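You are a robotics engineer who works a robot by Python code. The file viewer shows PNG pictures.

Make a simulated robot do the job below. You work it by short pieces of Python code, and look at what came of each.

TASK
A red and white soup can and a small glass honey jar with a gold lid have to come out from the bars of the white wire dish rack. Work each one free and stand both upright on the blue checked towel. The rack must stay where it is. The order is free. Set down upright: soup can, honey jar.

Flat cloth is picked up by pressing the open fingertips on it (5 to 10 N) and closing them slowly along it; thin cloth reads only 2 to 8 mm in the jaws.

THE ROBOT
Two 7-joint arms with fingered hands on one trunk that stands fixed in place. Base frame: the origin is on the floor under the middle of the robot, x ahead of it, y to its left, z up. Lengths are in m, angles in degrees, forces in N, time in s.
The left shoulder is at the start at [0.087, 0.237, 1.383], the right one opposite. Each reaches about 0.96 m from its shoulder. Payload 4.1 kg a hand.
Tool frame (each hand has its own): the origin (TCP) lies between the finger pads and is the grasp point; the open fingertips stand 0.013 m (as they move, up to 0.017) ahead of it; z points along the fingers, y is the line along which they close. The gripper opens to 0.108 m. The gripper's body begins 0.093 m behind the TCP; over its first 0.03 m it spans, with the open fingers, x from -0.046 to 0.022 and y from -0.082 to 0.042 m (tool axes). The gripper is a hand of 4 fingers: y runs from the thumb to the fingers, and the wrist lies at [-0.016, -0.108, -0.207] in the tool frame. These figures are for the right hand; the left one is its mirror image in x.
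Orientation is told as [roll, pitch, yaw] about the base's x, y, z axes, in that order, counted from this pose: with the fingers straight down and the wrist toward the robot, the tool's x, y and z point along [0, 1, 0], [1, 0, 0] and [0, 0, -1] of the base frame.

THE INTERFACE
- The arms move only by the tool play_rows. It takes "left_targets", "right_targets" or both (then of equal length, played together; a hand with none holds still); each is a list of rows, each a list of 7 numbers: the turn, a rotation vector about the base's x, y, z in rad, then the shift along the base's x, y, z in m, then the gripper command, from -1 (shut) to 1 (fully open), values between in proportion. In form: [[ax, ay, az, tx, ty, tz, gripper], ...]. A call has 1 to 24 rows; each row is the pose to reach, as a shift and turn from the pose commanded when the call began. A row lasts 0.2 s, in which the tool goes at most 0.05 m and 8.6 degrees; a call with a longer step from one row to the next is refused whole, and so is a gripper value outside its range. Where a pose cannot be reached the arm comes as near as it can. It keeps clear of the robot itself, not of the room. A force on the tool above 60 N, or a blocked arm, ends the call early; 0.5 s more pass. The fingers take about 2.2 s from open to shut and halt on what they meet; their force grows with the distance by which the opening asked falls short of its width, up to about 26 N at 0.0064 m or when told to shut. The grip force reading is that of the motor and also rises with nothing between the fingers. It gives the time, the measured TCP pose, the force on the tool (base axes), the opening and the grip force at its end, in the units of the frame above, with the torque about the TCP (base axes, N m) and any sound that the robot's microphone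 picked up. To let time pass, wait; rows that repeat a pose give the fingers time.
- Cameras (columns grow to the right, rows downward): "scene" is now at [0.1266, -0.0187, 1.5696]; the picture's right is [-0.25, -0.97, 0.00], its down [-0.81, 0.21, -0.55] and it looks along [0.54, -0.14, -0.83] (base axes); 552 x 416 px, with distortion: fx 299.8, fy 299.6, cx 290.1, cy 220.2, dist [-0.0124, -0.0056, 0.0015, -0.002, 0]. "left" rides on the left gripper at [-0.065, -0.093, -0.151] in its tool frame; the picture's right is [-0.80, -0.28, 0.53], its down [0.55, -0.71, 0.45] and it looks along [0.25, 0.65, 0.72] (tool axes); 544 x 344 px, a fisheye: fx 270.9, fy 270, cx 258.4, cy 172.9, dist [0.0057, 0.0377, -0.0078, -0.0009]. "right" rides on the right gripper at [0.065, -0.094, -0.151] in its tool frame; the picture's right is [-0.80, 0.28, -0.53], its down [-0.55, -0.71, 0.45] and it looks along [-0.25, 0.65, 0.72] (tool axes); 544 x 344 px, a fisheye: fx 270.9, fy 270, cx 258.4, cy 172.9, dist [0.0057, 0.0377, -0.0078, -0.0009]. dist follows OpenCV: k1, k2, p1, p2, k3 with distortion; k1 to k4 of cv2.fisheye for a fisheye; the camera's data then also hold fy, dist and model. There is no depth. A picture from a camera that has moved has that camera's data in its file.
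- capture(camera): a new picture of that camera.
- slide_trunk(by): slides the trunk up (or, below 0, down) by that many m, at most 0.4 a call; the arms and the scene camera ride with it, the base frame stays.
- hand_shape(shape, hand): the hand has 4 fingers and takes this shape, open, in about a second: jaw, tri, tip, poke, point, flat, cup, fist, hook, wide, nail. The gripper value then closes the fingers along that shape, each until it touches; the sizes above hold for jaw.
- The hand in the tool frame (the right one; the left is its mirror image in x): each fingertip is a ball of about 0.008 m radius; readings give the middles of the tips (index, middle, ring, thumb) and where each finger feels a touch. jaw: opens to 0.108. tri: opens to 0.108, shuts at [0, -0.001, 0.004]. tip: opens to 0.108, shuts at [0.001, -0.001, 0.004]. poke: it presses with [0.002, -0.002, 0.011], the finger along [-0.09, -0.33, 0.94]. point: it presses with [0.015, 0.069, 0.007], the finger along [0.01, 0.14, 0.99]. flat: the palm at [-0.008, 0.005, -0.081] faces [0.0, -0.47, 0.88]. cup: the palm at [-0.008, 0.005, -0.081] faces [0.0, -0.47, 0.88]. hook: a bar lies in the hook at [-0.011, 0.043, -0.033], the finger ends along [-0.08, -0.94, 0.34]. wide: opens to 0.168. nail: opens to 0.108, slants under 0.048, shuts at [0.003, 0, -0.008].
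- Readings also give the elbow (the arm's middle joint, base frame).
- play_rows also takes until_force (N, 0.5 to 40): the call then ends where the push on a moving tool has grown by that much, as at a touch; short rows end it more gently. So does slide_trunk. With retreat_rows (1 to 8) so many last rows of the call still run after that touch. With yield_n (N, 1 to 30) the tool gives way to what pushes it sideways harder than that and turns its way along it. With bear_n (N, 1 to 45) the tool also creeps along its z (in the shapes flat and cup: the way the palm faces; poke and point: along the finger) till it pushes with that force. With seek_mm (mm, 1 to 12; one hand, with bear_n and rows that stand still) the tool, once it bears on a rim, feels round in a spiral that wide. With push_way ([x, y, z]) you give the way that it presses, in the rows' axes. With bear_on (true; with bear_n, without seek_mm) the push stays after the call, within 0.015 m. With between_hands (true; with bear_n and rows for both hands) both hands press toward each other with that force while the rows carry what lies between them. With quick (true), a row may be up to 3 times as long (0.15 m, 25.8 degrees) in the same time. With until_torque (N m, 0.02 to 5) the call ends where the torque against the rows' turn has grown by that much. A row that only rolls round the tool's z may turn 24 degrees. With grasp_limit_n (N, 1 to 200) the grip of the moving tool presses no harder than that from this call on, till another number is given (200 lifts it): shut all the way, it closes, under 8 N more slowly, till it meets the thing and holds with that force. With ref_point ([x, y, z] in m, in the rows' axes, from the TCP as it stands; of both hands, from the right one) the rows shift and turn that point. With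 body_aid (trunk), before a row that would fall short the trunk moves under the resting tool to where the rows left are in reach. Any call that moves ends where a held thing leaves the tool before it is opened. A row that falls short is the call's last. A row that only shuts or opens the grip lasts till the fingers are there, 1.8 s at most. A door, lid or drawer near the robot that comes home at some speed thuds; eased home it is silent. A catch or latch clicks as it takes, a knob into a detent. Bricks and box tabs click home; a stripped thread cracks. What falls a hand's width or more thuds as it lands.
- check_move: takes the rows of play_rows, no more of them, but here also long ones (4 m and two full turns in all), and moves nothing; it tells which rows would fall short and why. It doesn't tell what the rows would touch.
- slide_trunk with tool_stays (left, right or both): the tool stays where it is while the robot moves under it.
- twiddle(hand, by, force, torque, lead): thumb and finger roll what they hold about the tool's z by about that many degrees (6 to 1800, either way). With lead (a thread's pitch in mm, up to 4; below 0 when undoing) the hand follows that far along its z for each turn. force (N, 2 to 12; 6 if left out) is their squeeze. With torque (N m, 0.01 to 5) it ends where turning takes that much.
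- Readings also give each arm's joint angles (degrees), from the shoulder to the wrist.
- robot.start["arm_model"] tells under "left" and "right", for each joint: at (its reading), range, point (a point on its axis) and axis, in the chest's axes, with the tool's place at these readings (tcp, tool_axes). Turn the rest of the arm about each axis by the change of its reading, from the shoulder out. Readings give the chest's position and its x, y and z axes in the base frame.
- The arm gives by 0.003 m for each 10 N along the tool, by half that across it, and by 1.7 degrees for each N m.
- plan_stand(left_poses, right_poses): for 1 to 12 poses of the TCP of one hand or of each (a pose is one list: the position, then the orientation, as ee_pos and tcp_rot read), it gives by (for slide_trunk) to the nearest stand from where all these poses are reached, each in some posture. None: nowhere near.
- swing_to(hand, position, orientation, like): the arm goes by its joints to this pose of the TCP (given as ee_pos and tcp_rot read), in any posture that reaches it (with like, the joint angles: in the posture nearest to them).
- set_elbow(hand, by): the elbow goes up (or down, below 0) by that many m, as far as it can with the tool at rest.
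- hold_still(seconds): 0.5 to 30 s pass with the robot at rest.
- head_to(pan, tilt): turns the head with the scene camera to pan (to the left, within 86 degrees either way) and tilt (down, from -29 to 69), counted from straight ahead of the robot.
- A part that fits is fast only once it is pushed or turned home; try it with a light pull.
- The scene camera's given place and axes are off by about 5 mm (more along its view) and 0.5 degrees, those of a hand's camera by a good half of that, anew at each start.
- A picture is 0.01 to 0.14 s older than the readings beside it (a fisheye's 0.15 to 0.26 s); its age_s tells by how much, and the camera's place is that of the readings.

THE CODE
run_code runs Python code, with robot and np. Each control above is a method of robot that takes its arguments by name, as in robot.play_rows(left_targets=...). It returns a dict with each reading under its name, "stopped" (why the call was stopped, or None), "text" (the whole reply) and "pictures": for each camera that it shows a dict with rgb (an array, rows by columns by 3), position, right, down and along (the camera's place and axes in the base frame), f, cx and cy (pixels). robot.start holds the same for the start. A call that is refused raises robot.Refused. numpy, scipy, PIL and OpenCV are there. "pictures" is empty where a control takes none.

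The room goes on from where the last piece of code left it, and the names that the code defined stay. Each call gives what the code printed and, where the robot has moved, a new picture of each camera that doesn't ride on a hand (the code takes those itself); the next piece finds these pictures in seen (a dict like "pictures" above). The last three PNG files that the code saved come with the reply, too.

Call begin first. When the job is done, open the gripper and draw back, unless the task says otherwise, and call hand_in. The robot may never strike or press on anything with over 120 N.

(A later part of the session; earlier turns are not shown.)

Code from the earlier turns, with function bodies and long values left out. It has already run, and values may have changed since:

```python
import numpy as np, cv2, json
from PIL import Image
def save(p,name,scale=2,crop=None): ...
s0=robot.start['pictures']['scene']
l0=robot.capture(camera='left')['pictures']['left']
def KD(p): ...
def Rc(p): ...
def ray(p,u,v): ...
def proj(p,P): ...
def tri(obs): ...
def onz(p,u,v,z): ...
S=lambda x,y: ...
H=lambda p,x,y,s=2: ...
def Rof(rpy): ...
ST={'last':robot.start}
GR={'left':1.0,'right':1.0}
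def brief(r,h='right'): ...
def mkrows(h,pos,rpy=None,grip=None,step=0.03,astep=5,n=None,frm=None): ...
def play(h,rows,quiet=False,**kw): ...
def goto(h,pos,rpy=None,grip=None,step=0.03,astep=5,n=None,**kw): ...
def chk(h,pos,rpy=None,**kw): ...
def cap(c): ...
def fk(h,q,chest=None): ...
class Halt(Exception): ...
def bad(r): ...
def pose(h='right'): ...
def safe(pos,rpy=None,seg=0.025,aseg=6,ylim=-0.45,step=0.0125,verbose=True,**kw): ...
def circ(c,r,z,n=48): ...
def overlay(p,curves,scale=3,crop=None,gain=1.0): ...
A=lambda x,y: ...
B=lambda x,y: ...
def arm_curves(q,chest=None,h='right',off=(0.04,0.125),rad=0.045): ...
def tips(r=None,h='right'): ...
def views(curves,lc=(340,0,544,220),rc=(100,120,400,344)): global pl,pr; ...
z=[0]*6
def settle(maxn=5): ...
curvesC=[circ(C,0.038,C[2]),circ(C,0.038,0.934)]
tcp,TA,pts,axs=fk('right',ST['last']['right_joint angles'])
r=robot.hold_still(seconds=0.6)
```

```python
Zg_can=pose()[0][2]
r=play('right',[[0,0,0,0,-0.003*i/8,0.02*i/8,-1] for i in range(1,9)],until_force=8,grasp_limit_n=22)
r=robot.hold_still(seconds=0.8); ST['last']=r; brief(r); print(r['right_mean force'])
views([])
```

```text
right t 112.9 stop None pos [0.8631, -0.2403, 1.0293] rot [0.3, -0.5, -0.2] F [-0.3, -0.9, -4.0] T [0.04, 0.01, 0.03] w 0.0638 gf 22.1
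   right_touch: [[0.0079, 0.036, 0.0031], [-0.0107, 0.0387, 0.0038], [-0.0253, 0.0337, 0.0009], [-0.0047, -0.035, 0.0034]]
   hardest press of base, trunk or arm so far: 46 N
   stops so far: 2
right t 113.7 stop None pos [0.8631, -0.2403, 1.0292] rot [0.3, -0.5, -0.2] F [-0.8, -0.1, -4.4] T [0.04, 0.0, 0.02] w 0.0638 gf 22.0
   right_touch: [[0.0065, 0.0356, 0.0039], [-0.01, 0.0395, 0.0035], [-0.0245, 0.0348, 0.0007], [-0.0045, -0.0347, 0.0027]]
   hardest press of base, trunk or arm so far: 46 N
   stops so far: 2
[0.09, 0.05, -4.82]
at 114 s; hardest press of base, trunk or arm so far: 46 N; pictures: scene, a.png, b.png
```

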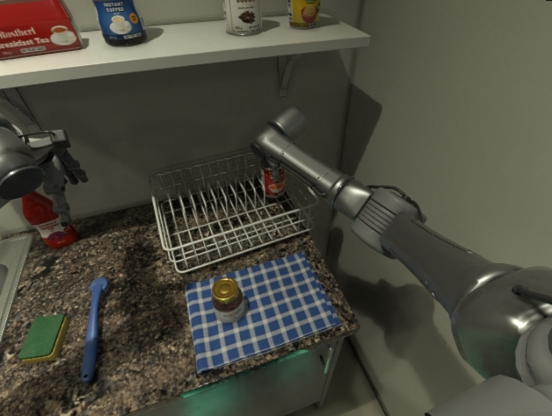

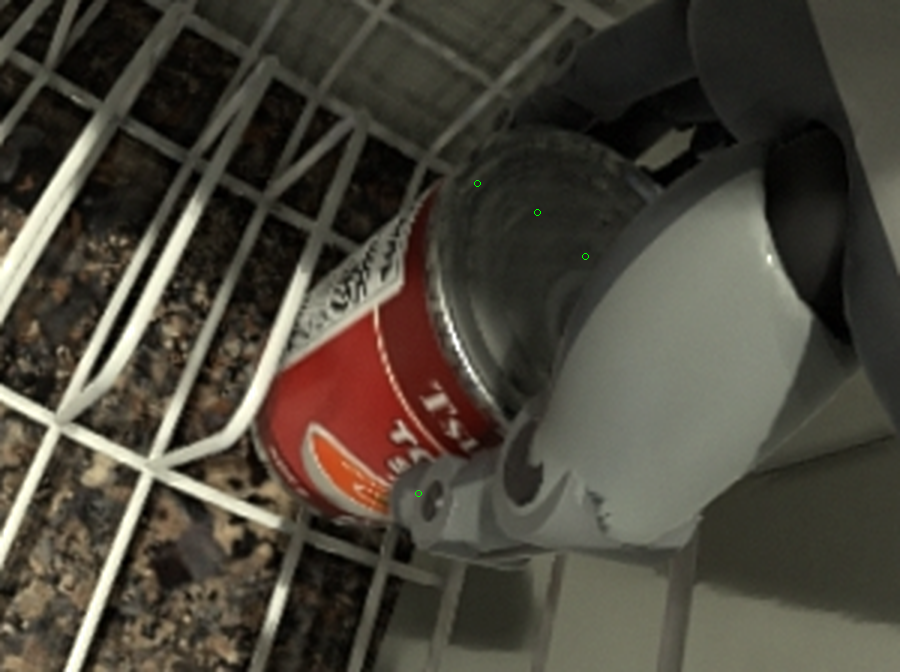

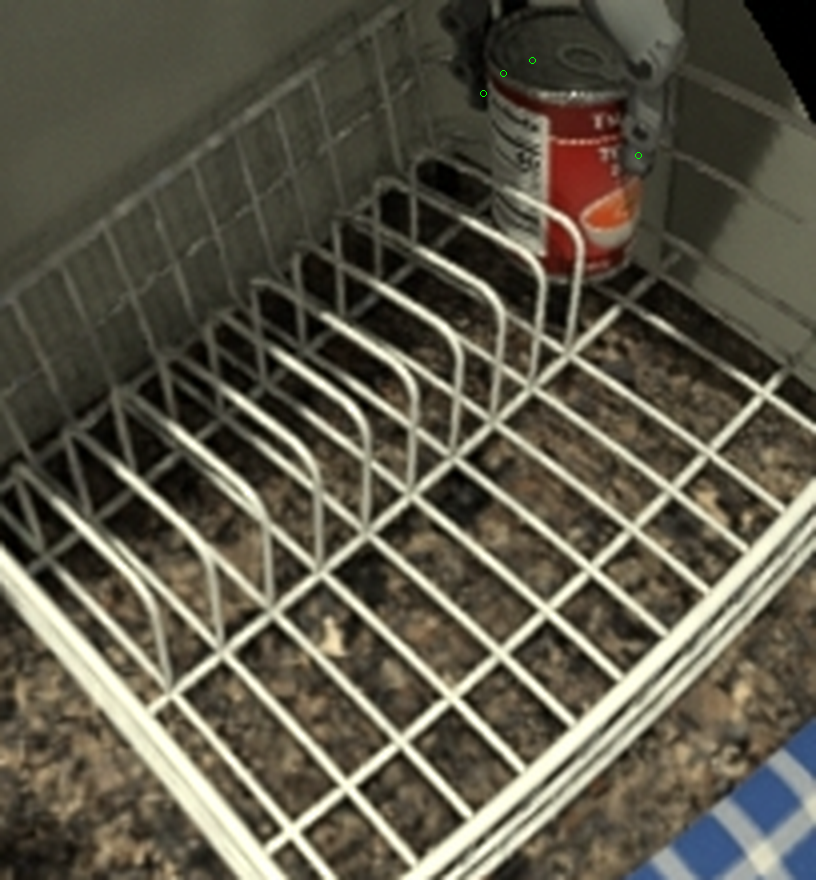

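```python
r=goto('right',[0.860,-0.241,1.075],[0,0,0],step=0.005,until_force=4)
if bad(r): raise Halt()
safe([0.765,-0.243,1.085],[0,0,0],seg=0.035,step=0.006,until_force=4)
safe([0.755,-0.235,1.148],[0,0,0],seg=0.035,step=0.006,until_force=4)
r=robot.hold_still(seconds=0.6); ST['last']=r; print(r['right_mean force'])
views([])
```

```text
right t 116.2 stop None pos [0.8597, -0.2408, 1.0756] rot [0.1, 0.3, -0.3] F [-0.3, 0.4, -3.9] T [0.03, 0.01, -0.02] w 0.0637 gf 21.7
   right_touch: [[0.0074, 0.0361, 0.0035], [-0.0087, 0.0394, 0.0041], [-0.0255, 0.0356, 0.0011], [-0.005, -0.0345, 0.0033]]
   hardest press of base, trunk or arm so far: 46 N
   stops so far: 2
1 [0.8264, -0.242, 1.0788] [0.2, 0.3, -0.3] elbow [0.399, -0.3597, 1.1937] [51.8, 29.0, -30.4, 73.9, 29.8, -74.9, 33.3]
2 [0.7986, -0.2433, 1.0843] [-0.4, 0.1, 0.3] elbow [0.3821, -0.3763, 1.1798] [48.1, 30.7, -29.4, 82.7, 28.7, -79.1, 34.9]
3 [0.7647, -0.2416, 1.0847] [0.1, -0.2, -0.3] elbow [0.3661, -0.3904, 1.165] [43.8, 31.9, -28.2, 91.4, 27.3, -82.7, 37.7]
right t 122.2 stop None pos [0.7647, -0.2416, 1.0847] rot [0.1, -0.2, -0.3] F [0.2, 0.0, -4.4] T [0.03, 0.02, -0.03] w 0.0637 gf 21.8
   right_touch: [[0.0077, 0.0364, 0.0043], [-0.0086, 0.0381, 0.0046], [-0.0253, 0.0337, 0.0006], [-0.004, -0.0367, 0.0035]]
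   hardest press of base, trunk or arm so far: 46 N
   stops so far: 2
1 [0.7588, -0.2381, 1.1151] [0.1, -0.2, -0.3] elbow [0.3716, -0.3944, 1.1747] [45.5, 32.5, -27.0, 94.2, 28.7, -87.0, 38.2]
2 [0.755, -0.2354, 1.148] [-0.2, 0.1, 0.3] elbow [0.3825, -0.3888, 1.1873] [48.0, 33.0, -26.1, 95.9, 30.5, -91.1, 38.0]
right t 126.0 stop None pos [0.755, -0.2354, 1.148] rot [-0.2, 0.1, 0.3] F [0.2, -0.9, -4.4] T [0.01, -0.01, 0.01] w 0.0637 gf 22.1
   right_touch: [[0.0072, 0.0356, 0.0058], [-0.0086, 0.0394, 0.0032], [-0.0244, 0.0336, -0.0002], [-0.0041, -0.0344, 0.0033]]
   hardest press of base, trunk or arm so far: 46 N
   stops so far: 2
[0.35, 0.02, -4.23]
at 127 s; hardest press of base, trunk or arm so far: 46 N; pictures: scene, a.png, b.png
```

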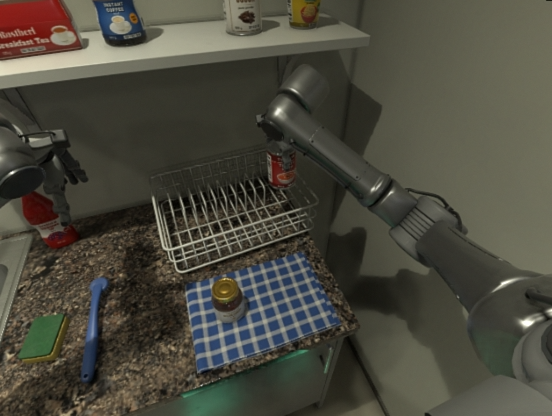

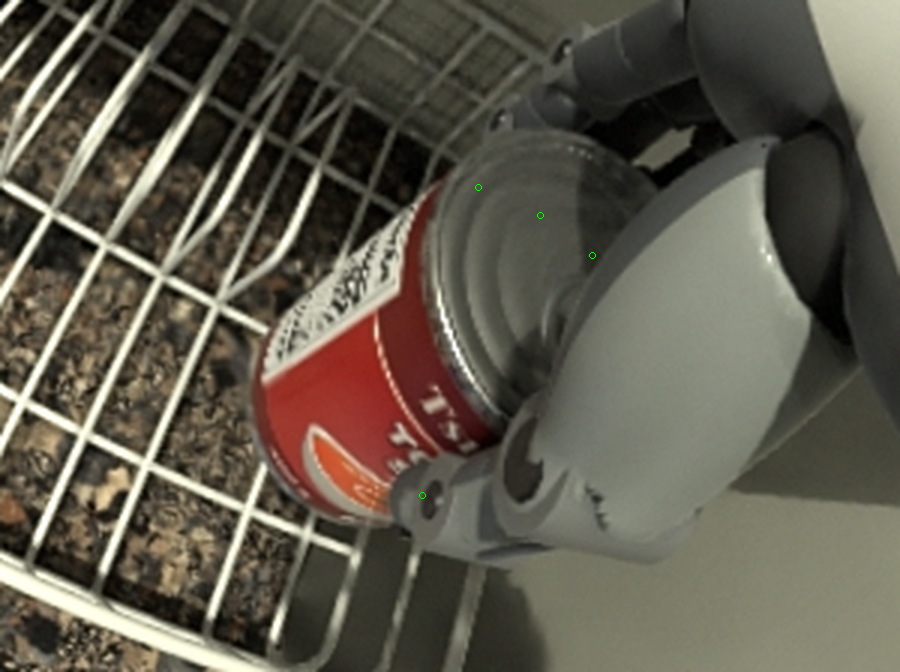

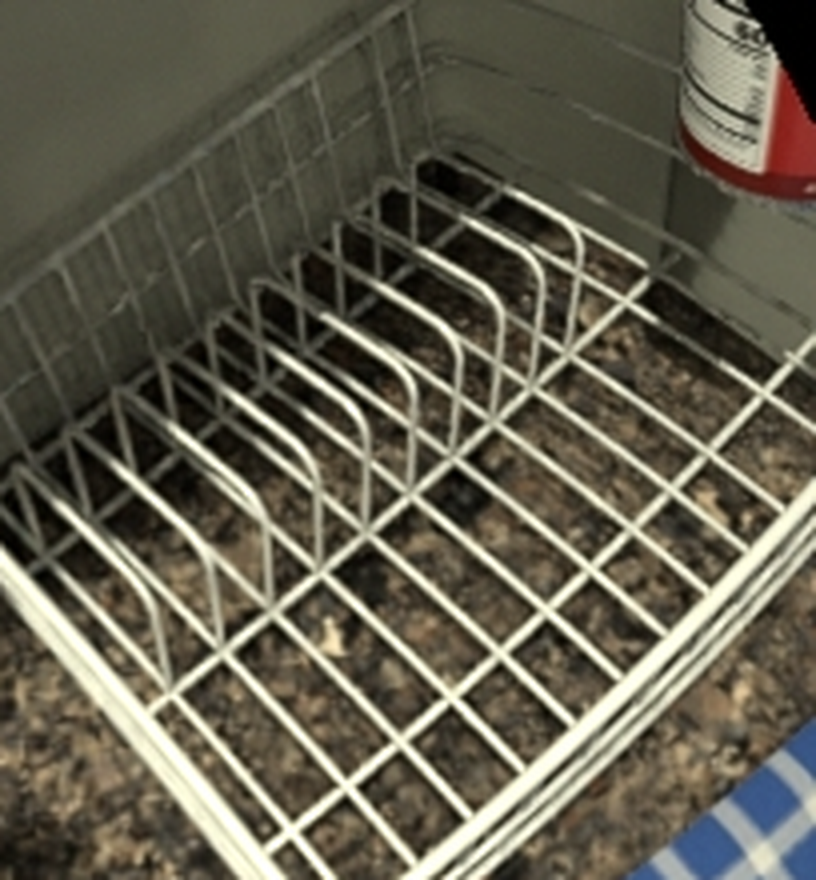

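```python
r=robot.set_elbow(hand='right',by=-0.025); ST['last']=r; print(r['right_elbow'],r['right_joint angles'])
if bad(r): raise Halt()
safe([0.585,-0.15,1.145],[0,0,0],seg=0.03,step=0.01,ylim=-0.43)
safe([0.55,-0.145,1.09],[0,0,0],seg=0.03,step=0.01,ylim=-0.43)
safe([0.52,-0.14,1.025],[0,0,0],seg=0.03,step=0.01,ylim=-0.43)
r=robot.hold_still(seconds=0.6); ST['last']=r; print(r['right_mean force'],r['right_elbow'])
pr=cap('right');save(pr,'a.png')
```

```text
[0.3807, -0.3561, 1.1659] [46.5, 26.5, -18.9, 94.7, 24.4, -94.5, 31.4]
1 [0.732, -0.2219, 1.1471] [-0.3, 0.1, 0.3] elbow [0.3721, -0.3586, 1.1528] [44.4, 25.9, -19.2, 100.1, 23.2, -97.6, 33.3]
2 [0.705, -0.2108, 1.1477] [-0.3, 0.0, 0.3] elbow [0.3615, -0.356, 1.1449] [42.3, 25.2, -19.6, 105.8, 22.0, -101.1, 35.2]
3 [0.6828, -0.1994, 1.1468] [0.3, 0.0, 0.2] elbow [0.3535, -0.3537, 1.1308] [40.4, 24.2, -20.0, 110.6, 21.0, -103.9, 37.0]
4 [0.6582, -0.1861, 1.1451] [-0.2, 0.2, 0.3] elbow [0.3454, -0.3446, 1.1181] [39.1, 23.2, -21.3, 115.0, 19.4, -107.3, 38.8]
5 [0.6338, -0.173, 1.1479] [0.0, 0.1, -0.1] elbow [0.3416, -0.3435, 1.1099] [37.8, 22.0, -22.3, 119.5, 17.9, -110.8, 40.7]
6 [0.6087, -0.1638, 1.1453] [0.0, 0.1, -0.1] elbow [0.3324, -0.3343, 1.1006] [36.1, 21.0, -23.9, 123.8, 16.3, -113.7, 42.2]
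7 [0.5847, -0.1505, 1.145] [-0.1, 0.1, -0.2] elbow [0.3283, -0.3374, 1.0983] [35.3, 21.2, -27.2, 127.8, 15.7, -116.0, 46.0]
right t 135.7 stop None pos [0.5847, -0.1505, 1.145] rot [-0.1, 0.1, -0.2] F [0.2, 0.6, -4.6] T [0.04, 0.02, 0.04] w 0.0633 gf 21.8
   right_touch: [[0.0072, 0.0356, 0.0044], [-0.009, 0.0388, 0.0037], [-0.0249, 0.0342, -0.0005], [-0.0044, -0.0353, 0.0031]]
   hardest press of base, trunk or arm so far: 46 N
   stops so far: 2
1 [0.5732, -0.1494, 1.1266] [0.0, 0.1, -0.1] elbow [0.3122, -0.3408, 1.0863] [32.6, 21.3, -28.7, 129.2, 13.9, -114.8, 46.3]
2 [0.561, -0.1479, 1.108] [-0.1, -0.3, 0.4] elbow [0.2949, -0.3484, 1.077] [29.6, 22.1, -31.3, 130.5, 11.9, -112.4, 47.1]
3 [0.5506, -0.143, 1.0891] [-0.1, -0.2, -0.1] elbow [0.2762, -0.3495, 1.0693] [27.1, 21.9, -33.2, 130.8, 9.4, -110.8, 47.9]
right t 139.8 stop None pos [0.5506, -0.143, 1.0891] rot [-0.1, -0.2, -0.1] F [0.3, 0.8, -3.6] T [0.04, 0.02, 0.03] w 0.0638 gf 22.1
   right_touch: [[0.0073, 0.0362, 0.0047], [-0.0094, 0.0391, 0.0033], [-0.0251, 0.0341, -0.0001], [-0.0044, -0.0349, 0.0034]]
   hardest press of base, trunk or arm so far: 46 N
   stops so far: 2
1 [0.54, -0.141, 1.0671] [0.1, 0.4, -0.1] elbow [0.26, -0.3504, 1.0557] [24.1, 22.0, -34.8, 130.8, 7.6, -108.6, 48.2]
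2 [0.5285, -0.1429, 1.0484] [0.0, -0.1, 0.0] elbow [0.2388, -0.3596, 1.0483] [21.1, 22.5, -36.7, 130.9, 4.9, -105.7, 48.5]
3 [0.5208, -0.1376, 1.0238] [0.0, -0.1, 0.0] elbow [0.2215, -0.3607, 1.0382] [18.3, 22.4, -38.8, 129.9, 2.1, -102.5, 49.0]
right t 143.1 stop None pos [0.5208, -0.1376, 1.0238] rot [0.0, -0.1, 0.0] F [0.0, 0.4, -5.0] T [0.0, -0.03, 0.02] w 0.0636 gf 21.8
   right_touch: [[0.0053, 0.0368, 0.0055], [-0.0085, 0.0383, 0.0041], [-0.025, 0.0345, 0.0], [-0.0048, -0.0357, 0.0031]]
   hardest press of base, trunk or arm so far: 46 N
   stops so far: 2
[0.01, -0.18, -4.78] [0.2215, -0.3607, 1.0382]
at 144 s; hardest press of base, trunk or arm so far: 46 N; pictures: scene, a.png
```

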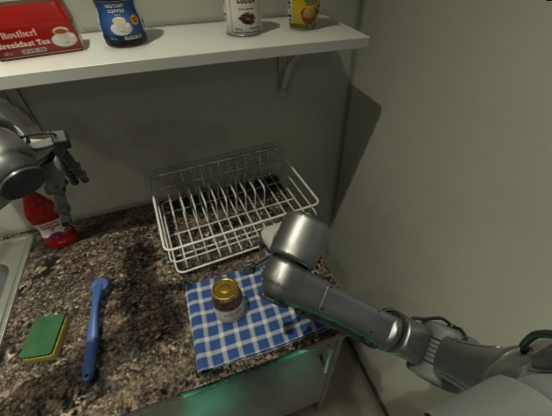

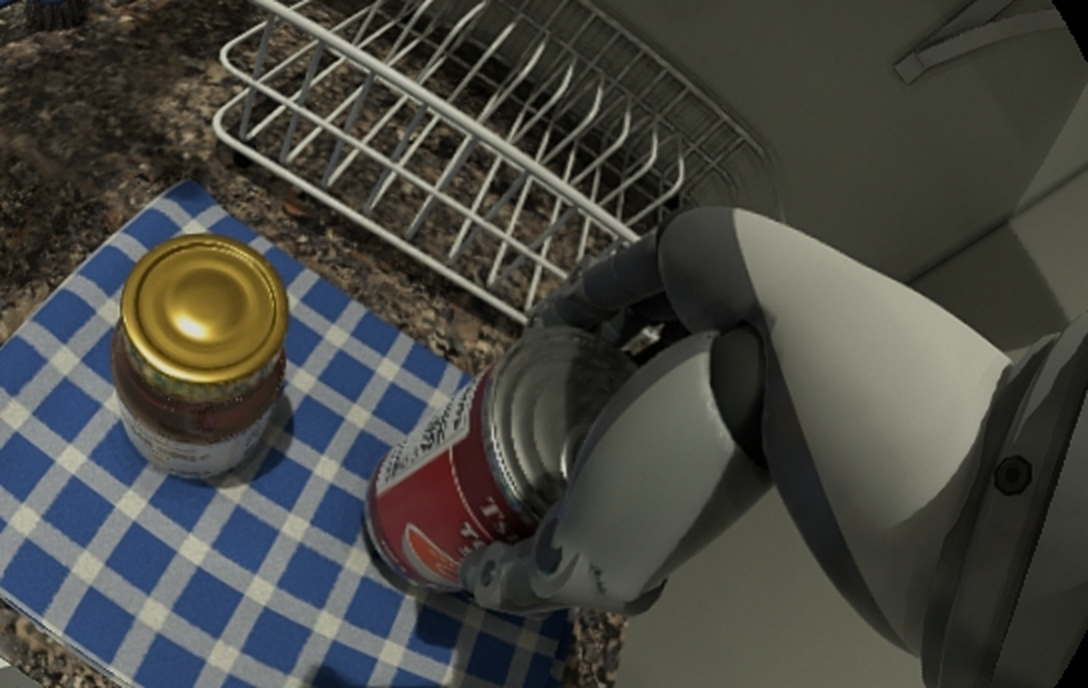

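```python
r=goto('right',[0.518,-0.139,1.003],[0.1,-0.3,0],step=0.004,until_force=3)
if r['stopped'] is None:
    r=goto('right',[0.518,-0.139,0.984],[0.1,-0.3,0],step=0.0012,until_force=3.5)
r=robot.hold_still(seconds=0.6); ST['last']=r; brief(r); print(r['right_mean force'],r['right_elbow'])
if r['right_mean force'][2]<-0.7: settle()
pr=cap('right');save(pr,'a.png')
```

```text
right t 145.4 stop None pos [0.5177, -0.1406, 1.0032] rot [-0.1, -0.5, -0.1] F [-0.6, 0.4, -4.1] T [0.05, -0.02, -0.02] w 0.0636 gf 21.7
   right_touch: [[0.0065, 0.0354, 0.0044], [-0.0088, 0.0393, 0.003], [-0.0252, 0.0353, 0.0003], [-0.0054, -0.0343, 0.003]]
   hardest press of base, trunk or arm so far: 46 N
   stops so far: 2
right t 148.7 stop stopped in row 14 (right hand): the force on the tool changed by as much as was asked; the commanded pose now lies on the row's line, as far along as the tool got pos [0.5197, -0.1383, 0.9918] rot [-0.1, -0.4, -0.1] F [0.2, 0.6, -2.3] T [0.05, -0.02, -0.02] w 0.0631 gf 21.8
   right_touch: [[0.0064, 0.0359, 0.005], [-0.0087, 0.0395, 0.0046], [-0.0246, 0.035, 0.0015], [-0.0055, -0.0345, 0.0026]]
   hardest press of base, trunk or arm so far: 46 N
   stops so far: 2
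   stopped in row 14 (right hand): the force on the tool changed by as much as was asked; the commanded pose now lies on the row's line, as far along as the tool got
right t 149.3 stop None pos [0.5196, -0.1383, 0.9918] rot [-0.1, -0.5, -0.1] F [0.1, 0.1, -2.4] T [0.02, 0.03, 0.03] w 0.0631 gf 21.9
   right_touch: [[0.0065, 0.0359, 0.0056], [-0.0096, 0.0391, 0.0038], [-0.0246, 0.0348, 0.001], [-0.0045, -0.0355, 0.0027]]
   hardest press of base, trunk or arm so far: 46 N
   stops so far: 2
[0.1, 0.43, -2.75] [0.1999, -0.3647, 1.0346]
[0.5196, -0.1383, 0.9918] [0.28, 0.3, -2.63] [0.07, -0.01, 0.0] None
[0.5195, -0.1388, 0.9914] [0.41, 0.35, -1.33] [0.04, 0.04, -0.01] None
[0.5194, -0.1389, 0.9912] [-0.18, -1.78, 1.83] [-0.02, 0.05, 0.01] None
at 153 s; hardest press of base, trunk or arm so far: 46 N; pictures: scene, a.png
```

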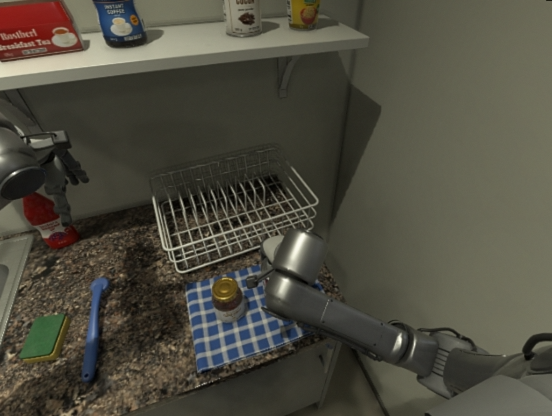

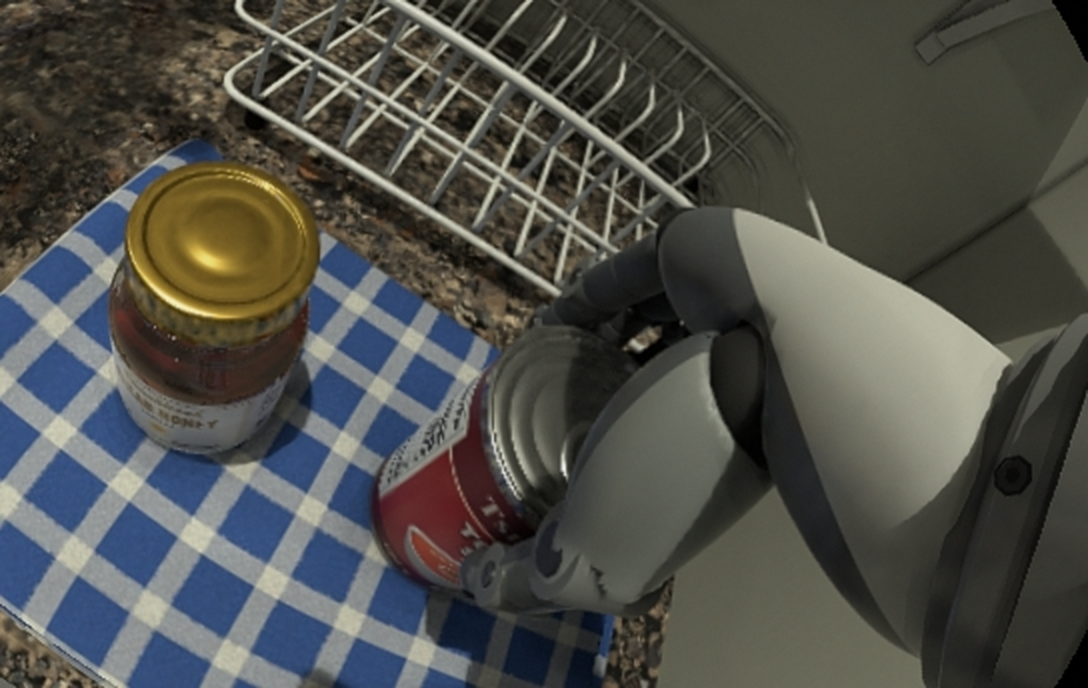

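```python
r=play('right',[z+[g] for g in (0.2,0.3,0.4,0.5,0.6,0.7,0.8,0.9,0.9,0.9)])
r=robot.hold_still(seconds=0.6); ST['last']=r; brief(r)
pr=cap('right');save(pr,'a.png')
if 'right_touch' in r or bad(r): raise Halt()
p,a=pose()
r=goto('right',[p[0],p[1],1.04],[0,0,0],step=0.005,until_force=3); print(r['right_elbow'],r['right_joint angles'])
if bad(r): raise Halt()
r=goto('right',[p[0]+0.003,p[1],1.07],[0,0,0],step=0.005,until_force=3); print(r['right_elbow'],r['right_joint angles'])
robot.hold_still(seconds=0.5)
pr=cap('right');save(pr,'b.png')
```

```text
right t 157.5 stop None pos [0.5192, -0.139, 0.9913] rot [0.2, -0.7, -0.1] F [0.1, 0.3, -0.2] T [0.03, 0.02, 0.0] w 0.1013 gf 0.1
   hardest press of base, trunk or arm so far: 46 N
   stops so far: 2
right t 158.1 stop None pos [0.5192, -0.139, 0.9913] rot [0.2, -0.7, -0.1] F [1.0, 0.7, -1.2] T [-0.01, 0.02, 0.0] w 0.1013 gf 0.2
   hardest press of base, trunk or arm so far: 46 N
   stops so far: 2
right t 160.5 stop None pos [0.5195, -0.1382, 1.0369] rot [0.0, 0.1, -0.3] F [-0.7, 0.9, -0.5] T [-0.01, 0.01, -0.01] w 0.1013 gf 0.0
   hardest press of base, trunk or arm so far: 46 N
   stops so far: 2
[0.2281, -0.3546, 1.0428] [19.2, 22.1, -38.1, 131.3, 2.9, -104.9, 48.8]
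right t 162.4 stop None pos [0.5221, -0.1406, 1.0701] rot [-0.1, 0.1, 0.5] F [0.0, -1.0, -0.1] T [0.02, -0.01, -0.02] w 0.1013 gf 0.1
   hardest press of base, trunk or arm so far: 46 N
   stops so far: 2
[0.2501, -0.3495, 1.0496] [22.8, 21.4, -35.7, 133.7, 5.9, -110.4, 47.9]
at 163 s; hardest press of base, trunk or arm so far: 46 N; pictures: scene, a.png, b.png
```

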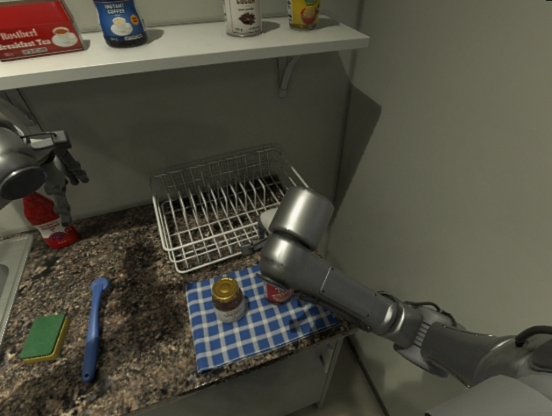

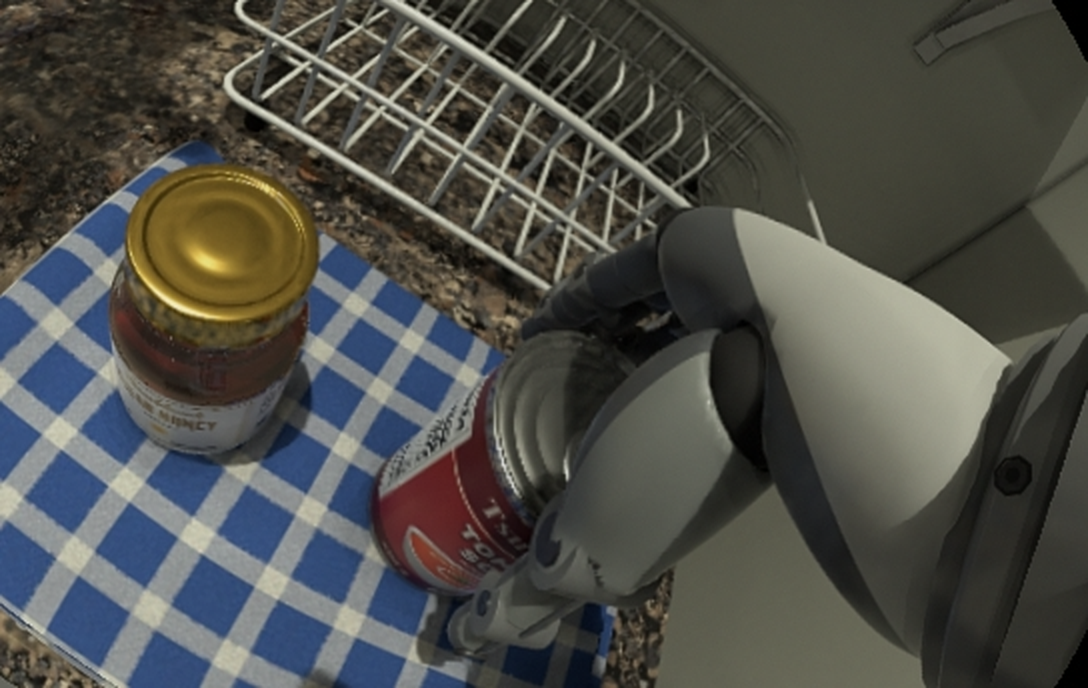

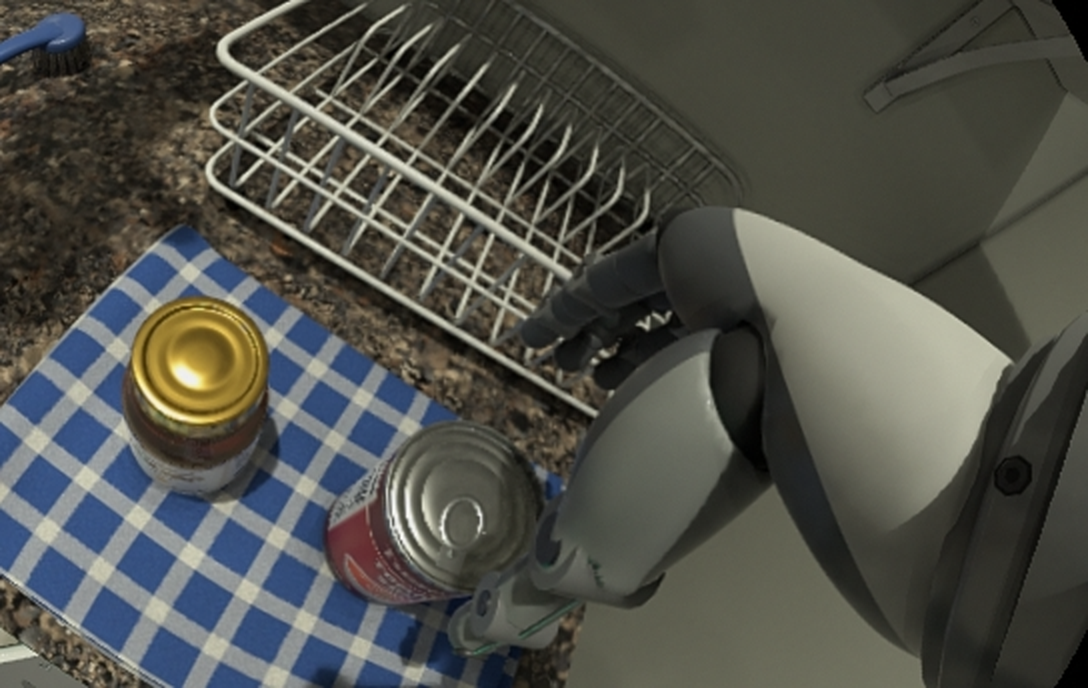

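```python
GR['right']=1.0
safe([0.56,-0.17,1.13],[0,-10,0],seg=0.03,ylim=-0.43)
safe([0.62,-0.28,1.19],[0,-18,0],seg=0.03,ylim=-0.43)
robot.head_to(pan=-14.3,tilt=56.2)
r=robot.hold_still(seconds=2); ST['last']=r; brief(r)
sf=cap('scene')
im=Image.new('RGB',(1320,780))
im.paste(overlay(s0,[],3,(160,50,380,310),1.3),(0,0)); im.paste(overlay(sf,[],3,(160,50,380,310),1.3),(660,0)); im.save('a.png')
pr=cap('right');save(pr,'b.png')
pl=cap('left'); Image.fromarray(((pl['rgb'].astype(int)+l0['rgb'])//2).astype(np.uint8)).resize((1088,688)).save('c.png')
```

```text
1 [0.5344, -0.1512, 1.0902] [0.0, -3.4, 0.3] elbow [0.2608, -0.3595, 1.0587] [23.9, 23.1, -34.4, 134.7, 5.9, -109.1, 47.6]
2 [0.5483, -0.1595, 1.1116] [0.1, -6.4, 0.1] elbow [0.2691, -0.3634, 1.0651] [25.4, 24.1, -32.7, 135.2, 5.7, -108.2, 46.9]
3 [0.5589, -0.1694, 1.1288] [0.1, -10.1, 0.0] elbow [0.2715, -0.3737, 1.0721] [26.0, 25.4, -31.3, 135.8, 5.1, -106.2, 46.1]
right t 166.1 stop None pos [0.5589, -0.1694, 1.1288] rot [0.1, -10.1, 0.0] F [-0.5, 0.5, -0.2] T [0.02, 0.0, 0.01] w 0.1083 gf 0.0
   hardest press of base, trunk or arm so far: 46 N
   stops so far: 2
1 [0.5709, -0.1895, 1.14] [0.0, -11.8, 0.1] elbow [0.2716, -0.3877, 1.0788] [26.0, 27.4, -28.0, 135.8, 7.2, -104.2, 44.4]
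2 [0.5821, -0.216, 1.1547] [-0.2, -13.0, 0.3] elbow [0.2694, -0.4033, 1.0852] [25.9, 29.8, -23.7, 135.5, 10.4, -102.0, 42.4]
3 [0.5976, -0.2351, 1.1639] [0.0, -14.8, -0.4] elbow [0.2709, -0.4141, 1.0943] [25.8, 31.4, -20.7, 134.2, 11.8, -99.1, 41.2]
4 [0.6068, -0.26, 1.1784] [0.0, -16.5, -0.1] elbow [0.2624, -0.4312, 1.1015] [25.6, 34.1, -17.3, 133.7, 14.9, -96.3, 39.9]
 elbow down [0.2707, -0.3965, 1.0841] [25.4, 28.3, -13.7, 133.3, 12.5, -98.7, 33.8]
5 [0.6213, -0.281, 1.1891] [0.1, -17.8, 0.0] elbow [0.2705, -0.4102, 1.0898] [25.7, 30.2, -10.4, 131.7, 15.2, -96.2, 32.1]
right t 171.9 stop None pos [0.6213, -0.281, 1.1891] rot [0.1, -17.8, 0.0] F [0.0, -0.9, 0.0] T [-0.03, 0.01, -0.03] w 0.1083 gf 0.1
   hardest press of base, trunk or arm so far: 46 N
   stops so far: 2
right t 175.0 stop None pos [0.6215, -0.281, 1.1889] rot [0.1, -17.9, 0.0] F [0.5, 0.2, -0.3] T [-0.01, 0.0, 0.01] w 0.1083 gf 0.0
   hardest press of base, trunk or arm so far: 46 N
   stops so far: 2
at 175 s; hardest press of base, trunk or arm so far: 46 N; pictures: scene, a.png, b.png, c.png
```

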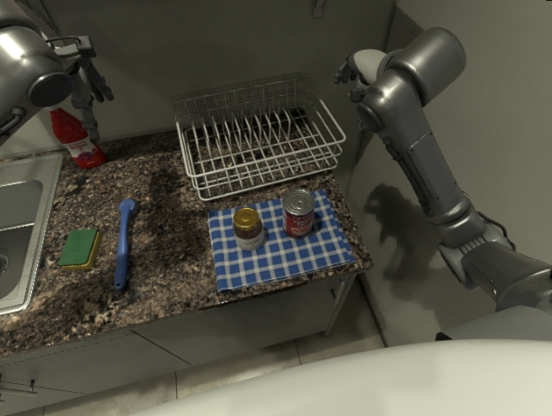

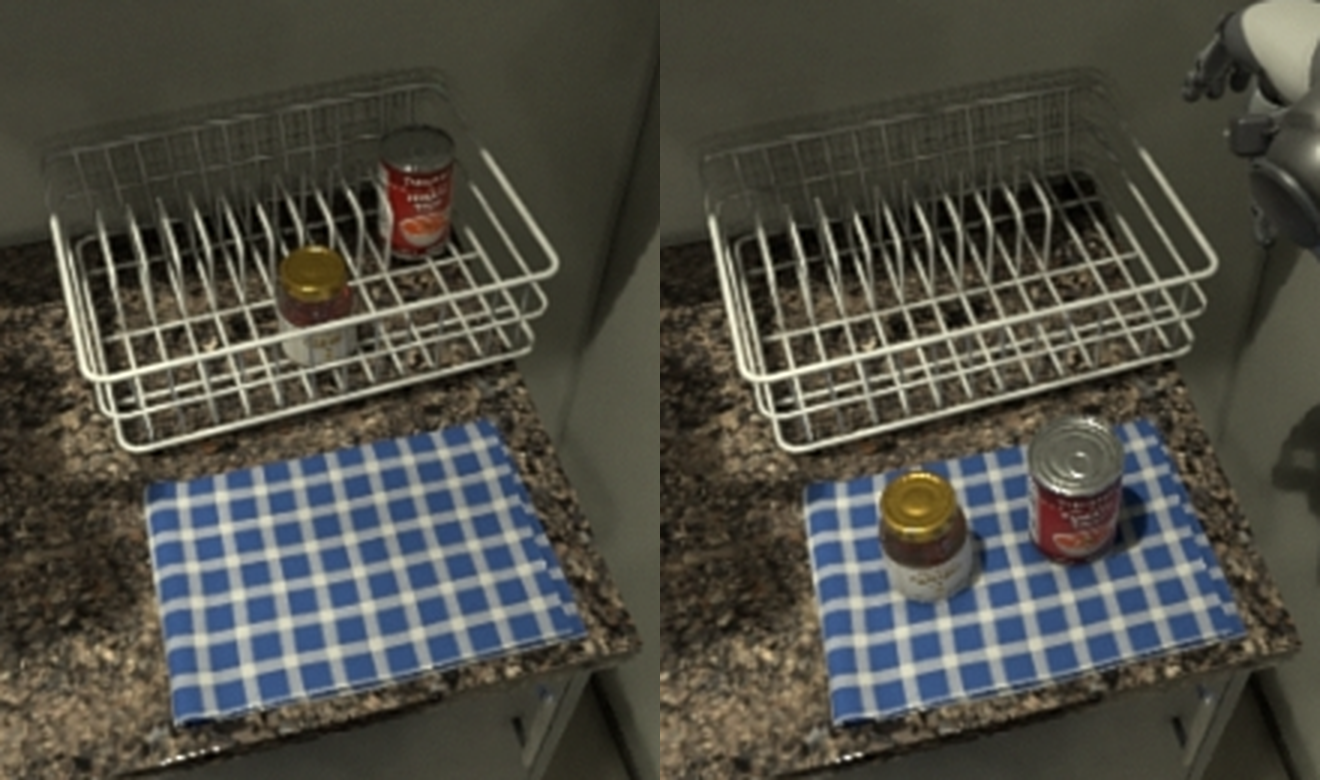

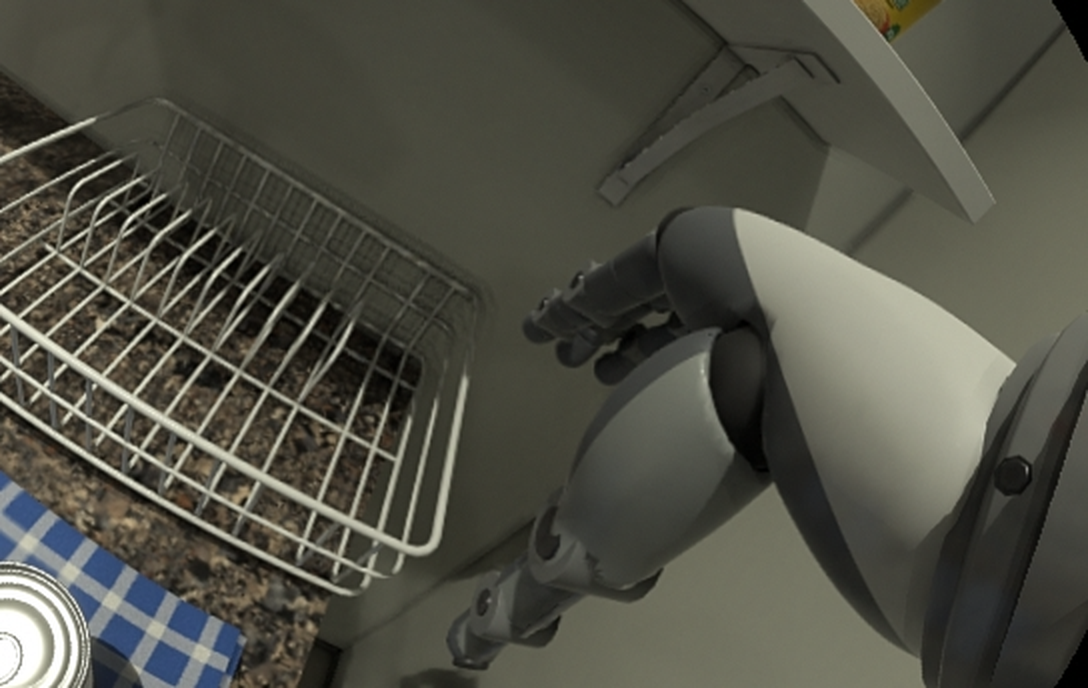

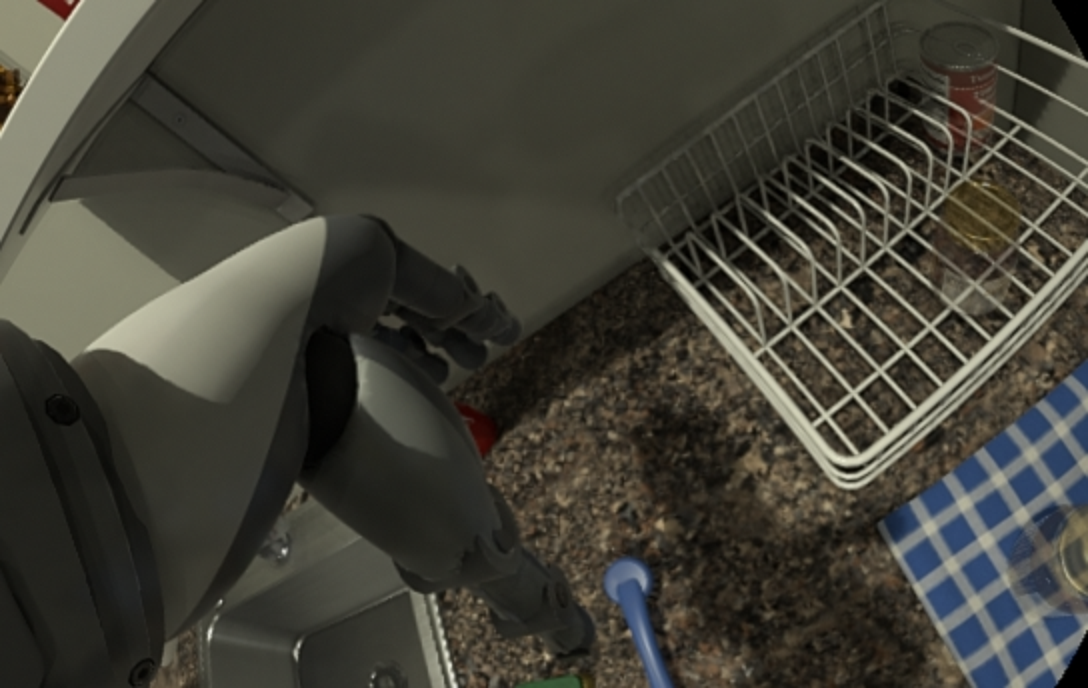

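Request:
hand_in()

```text
Handed in.
```

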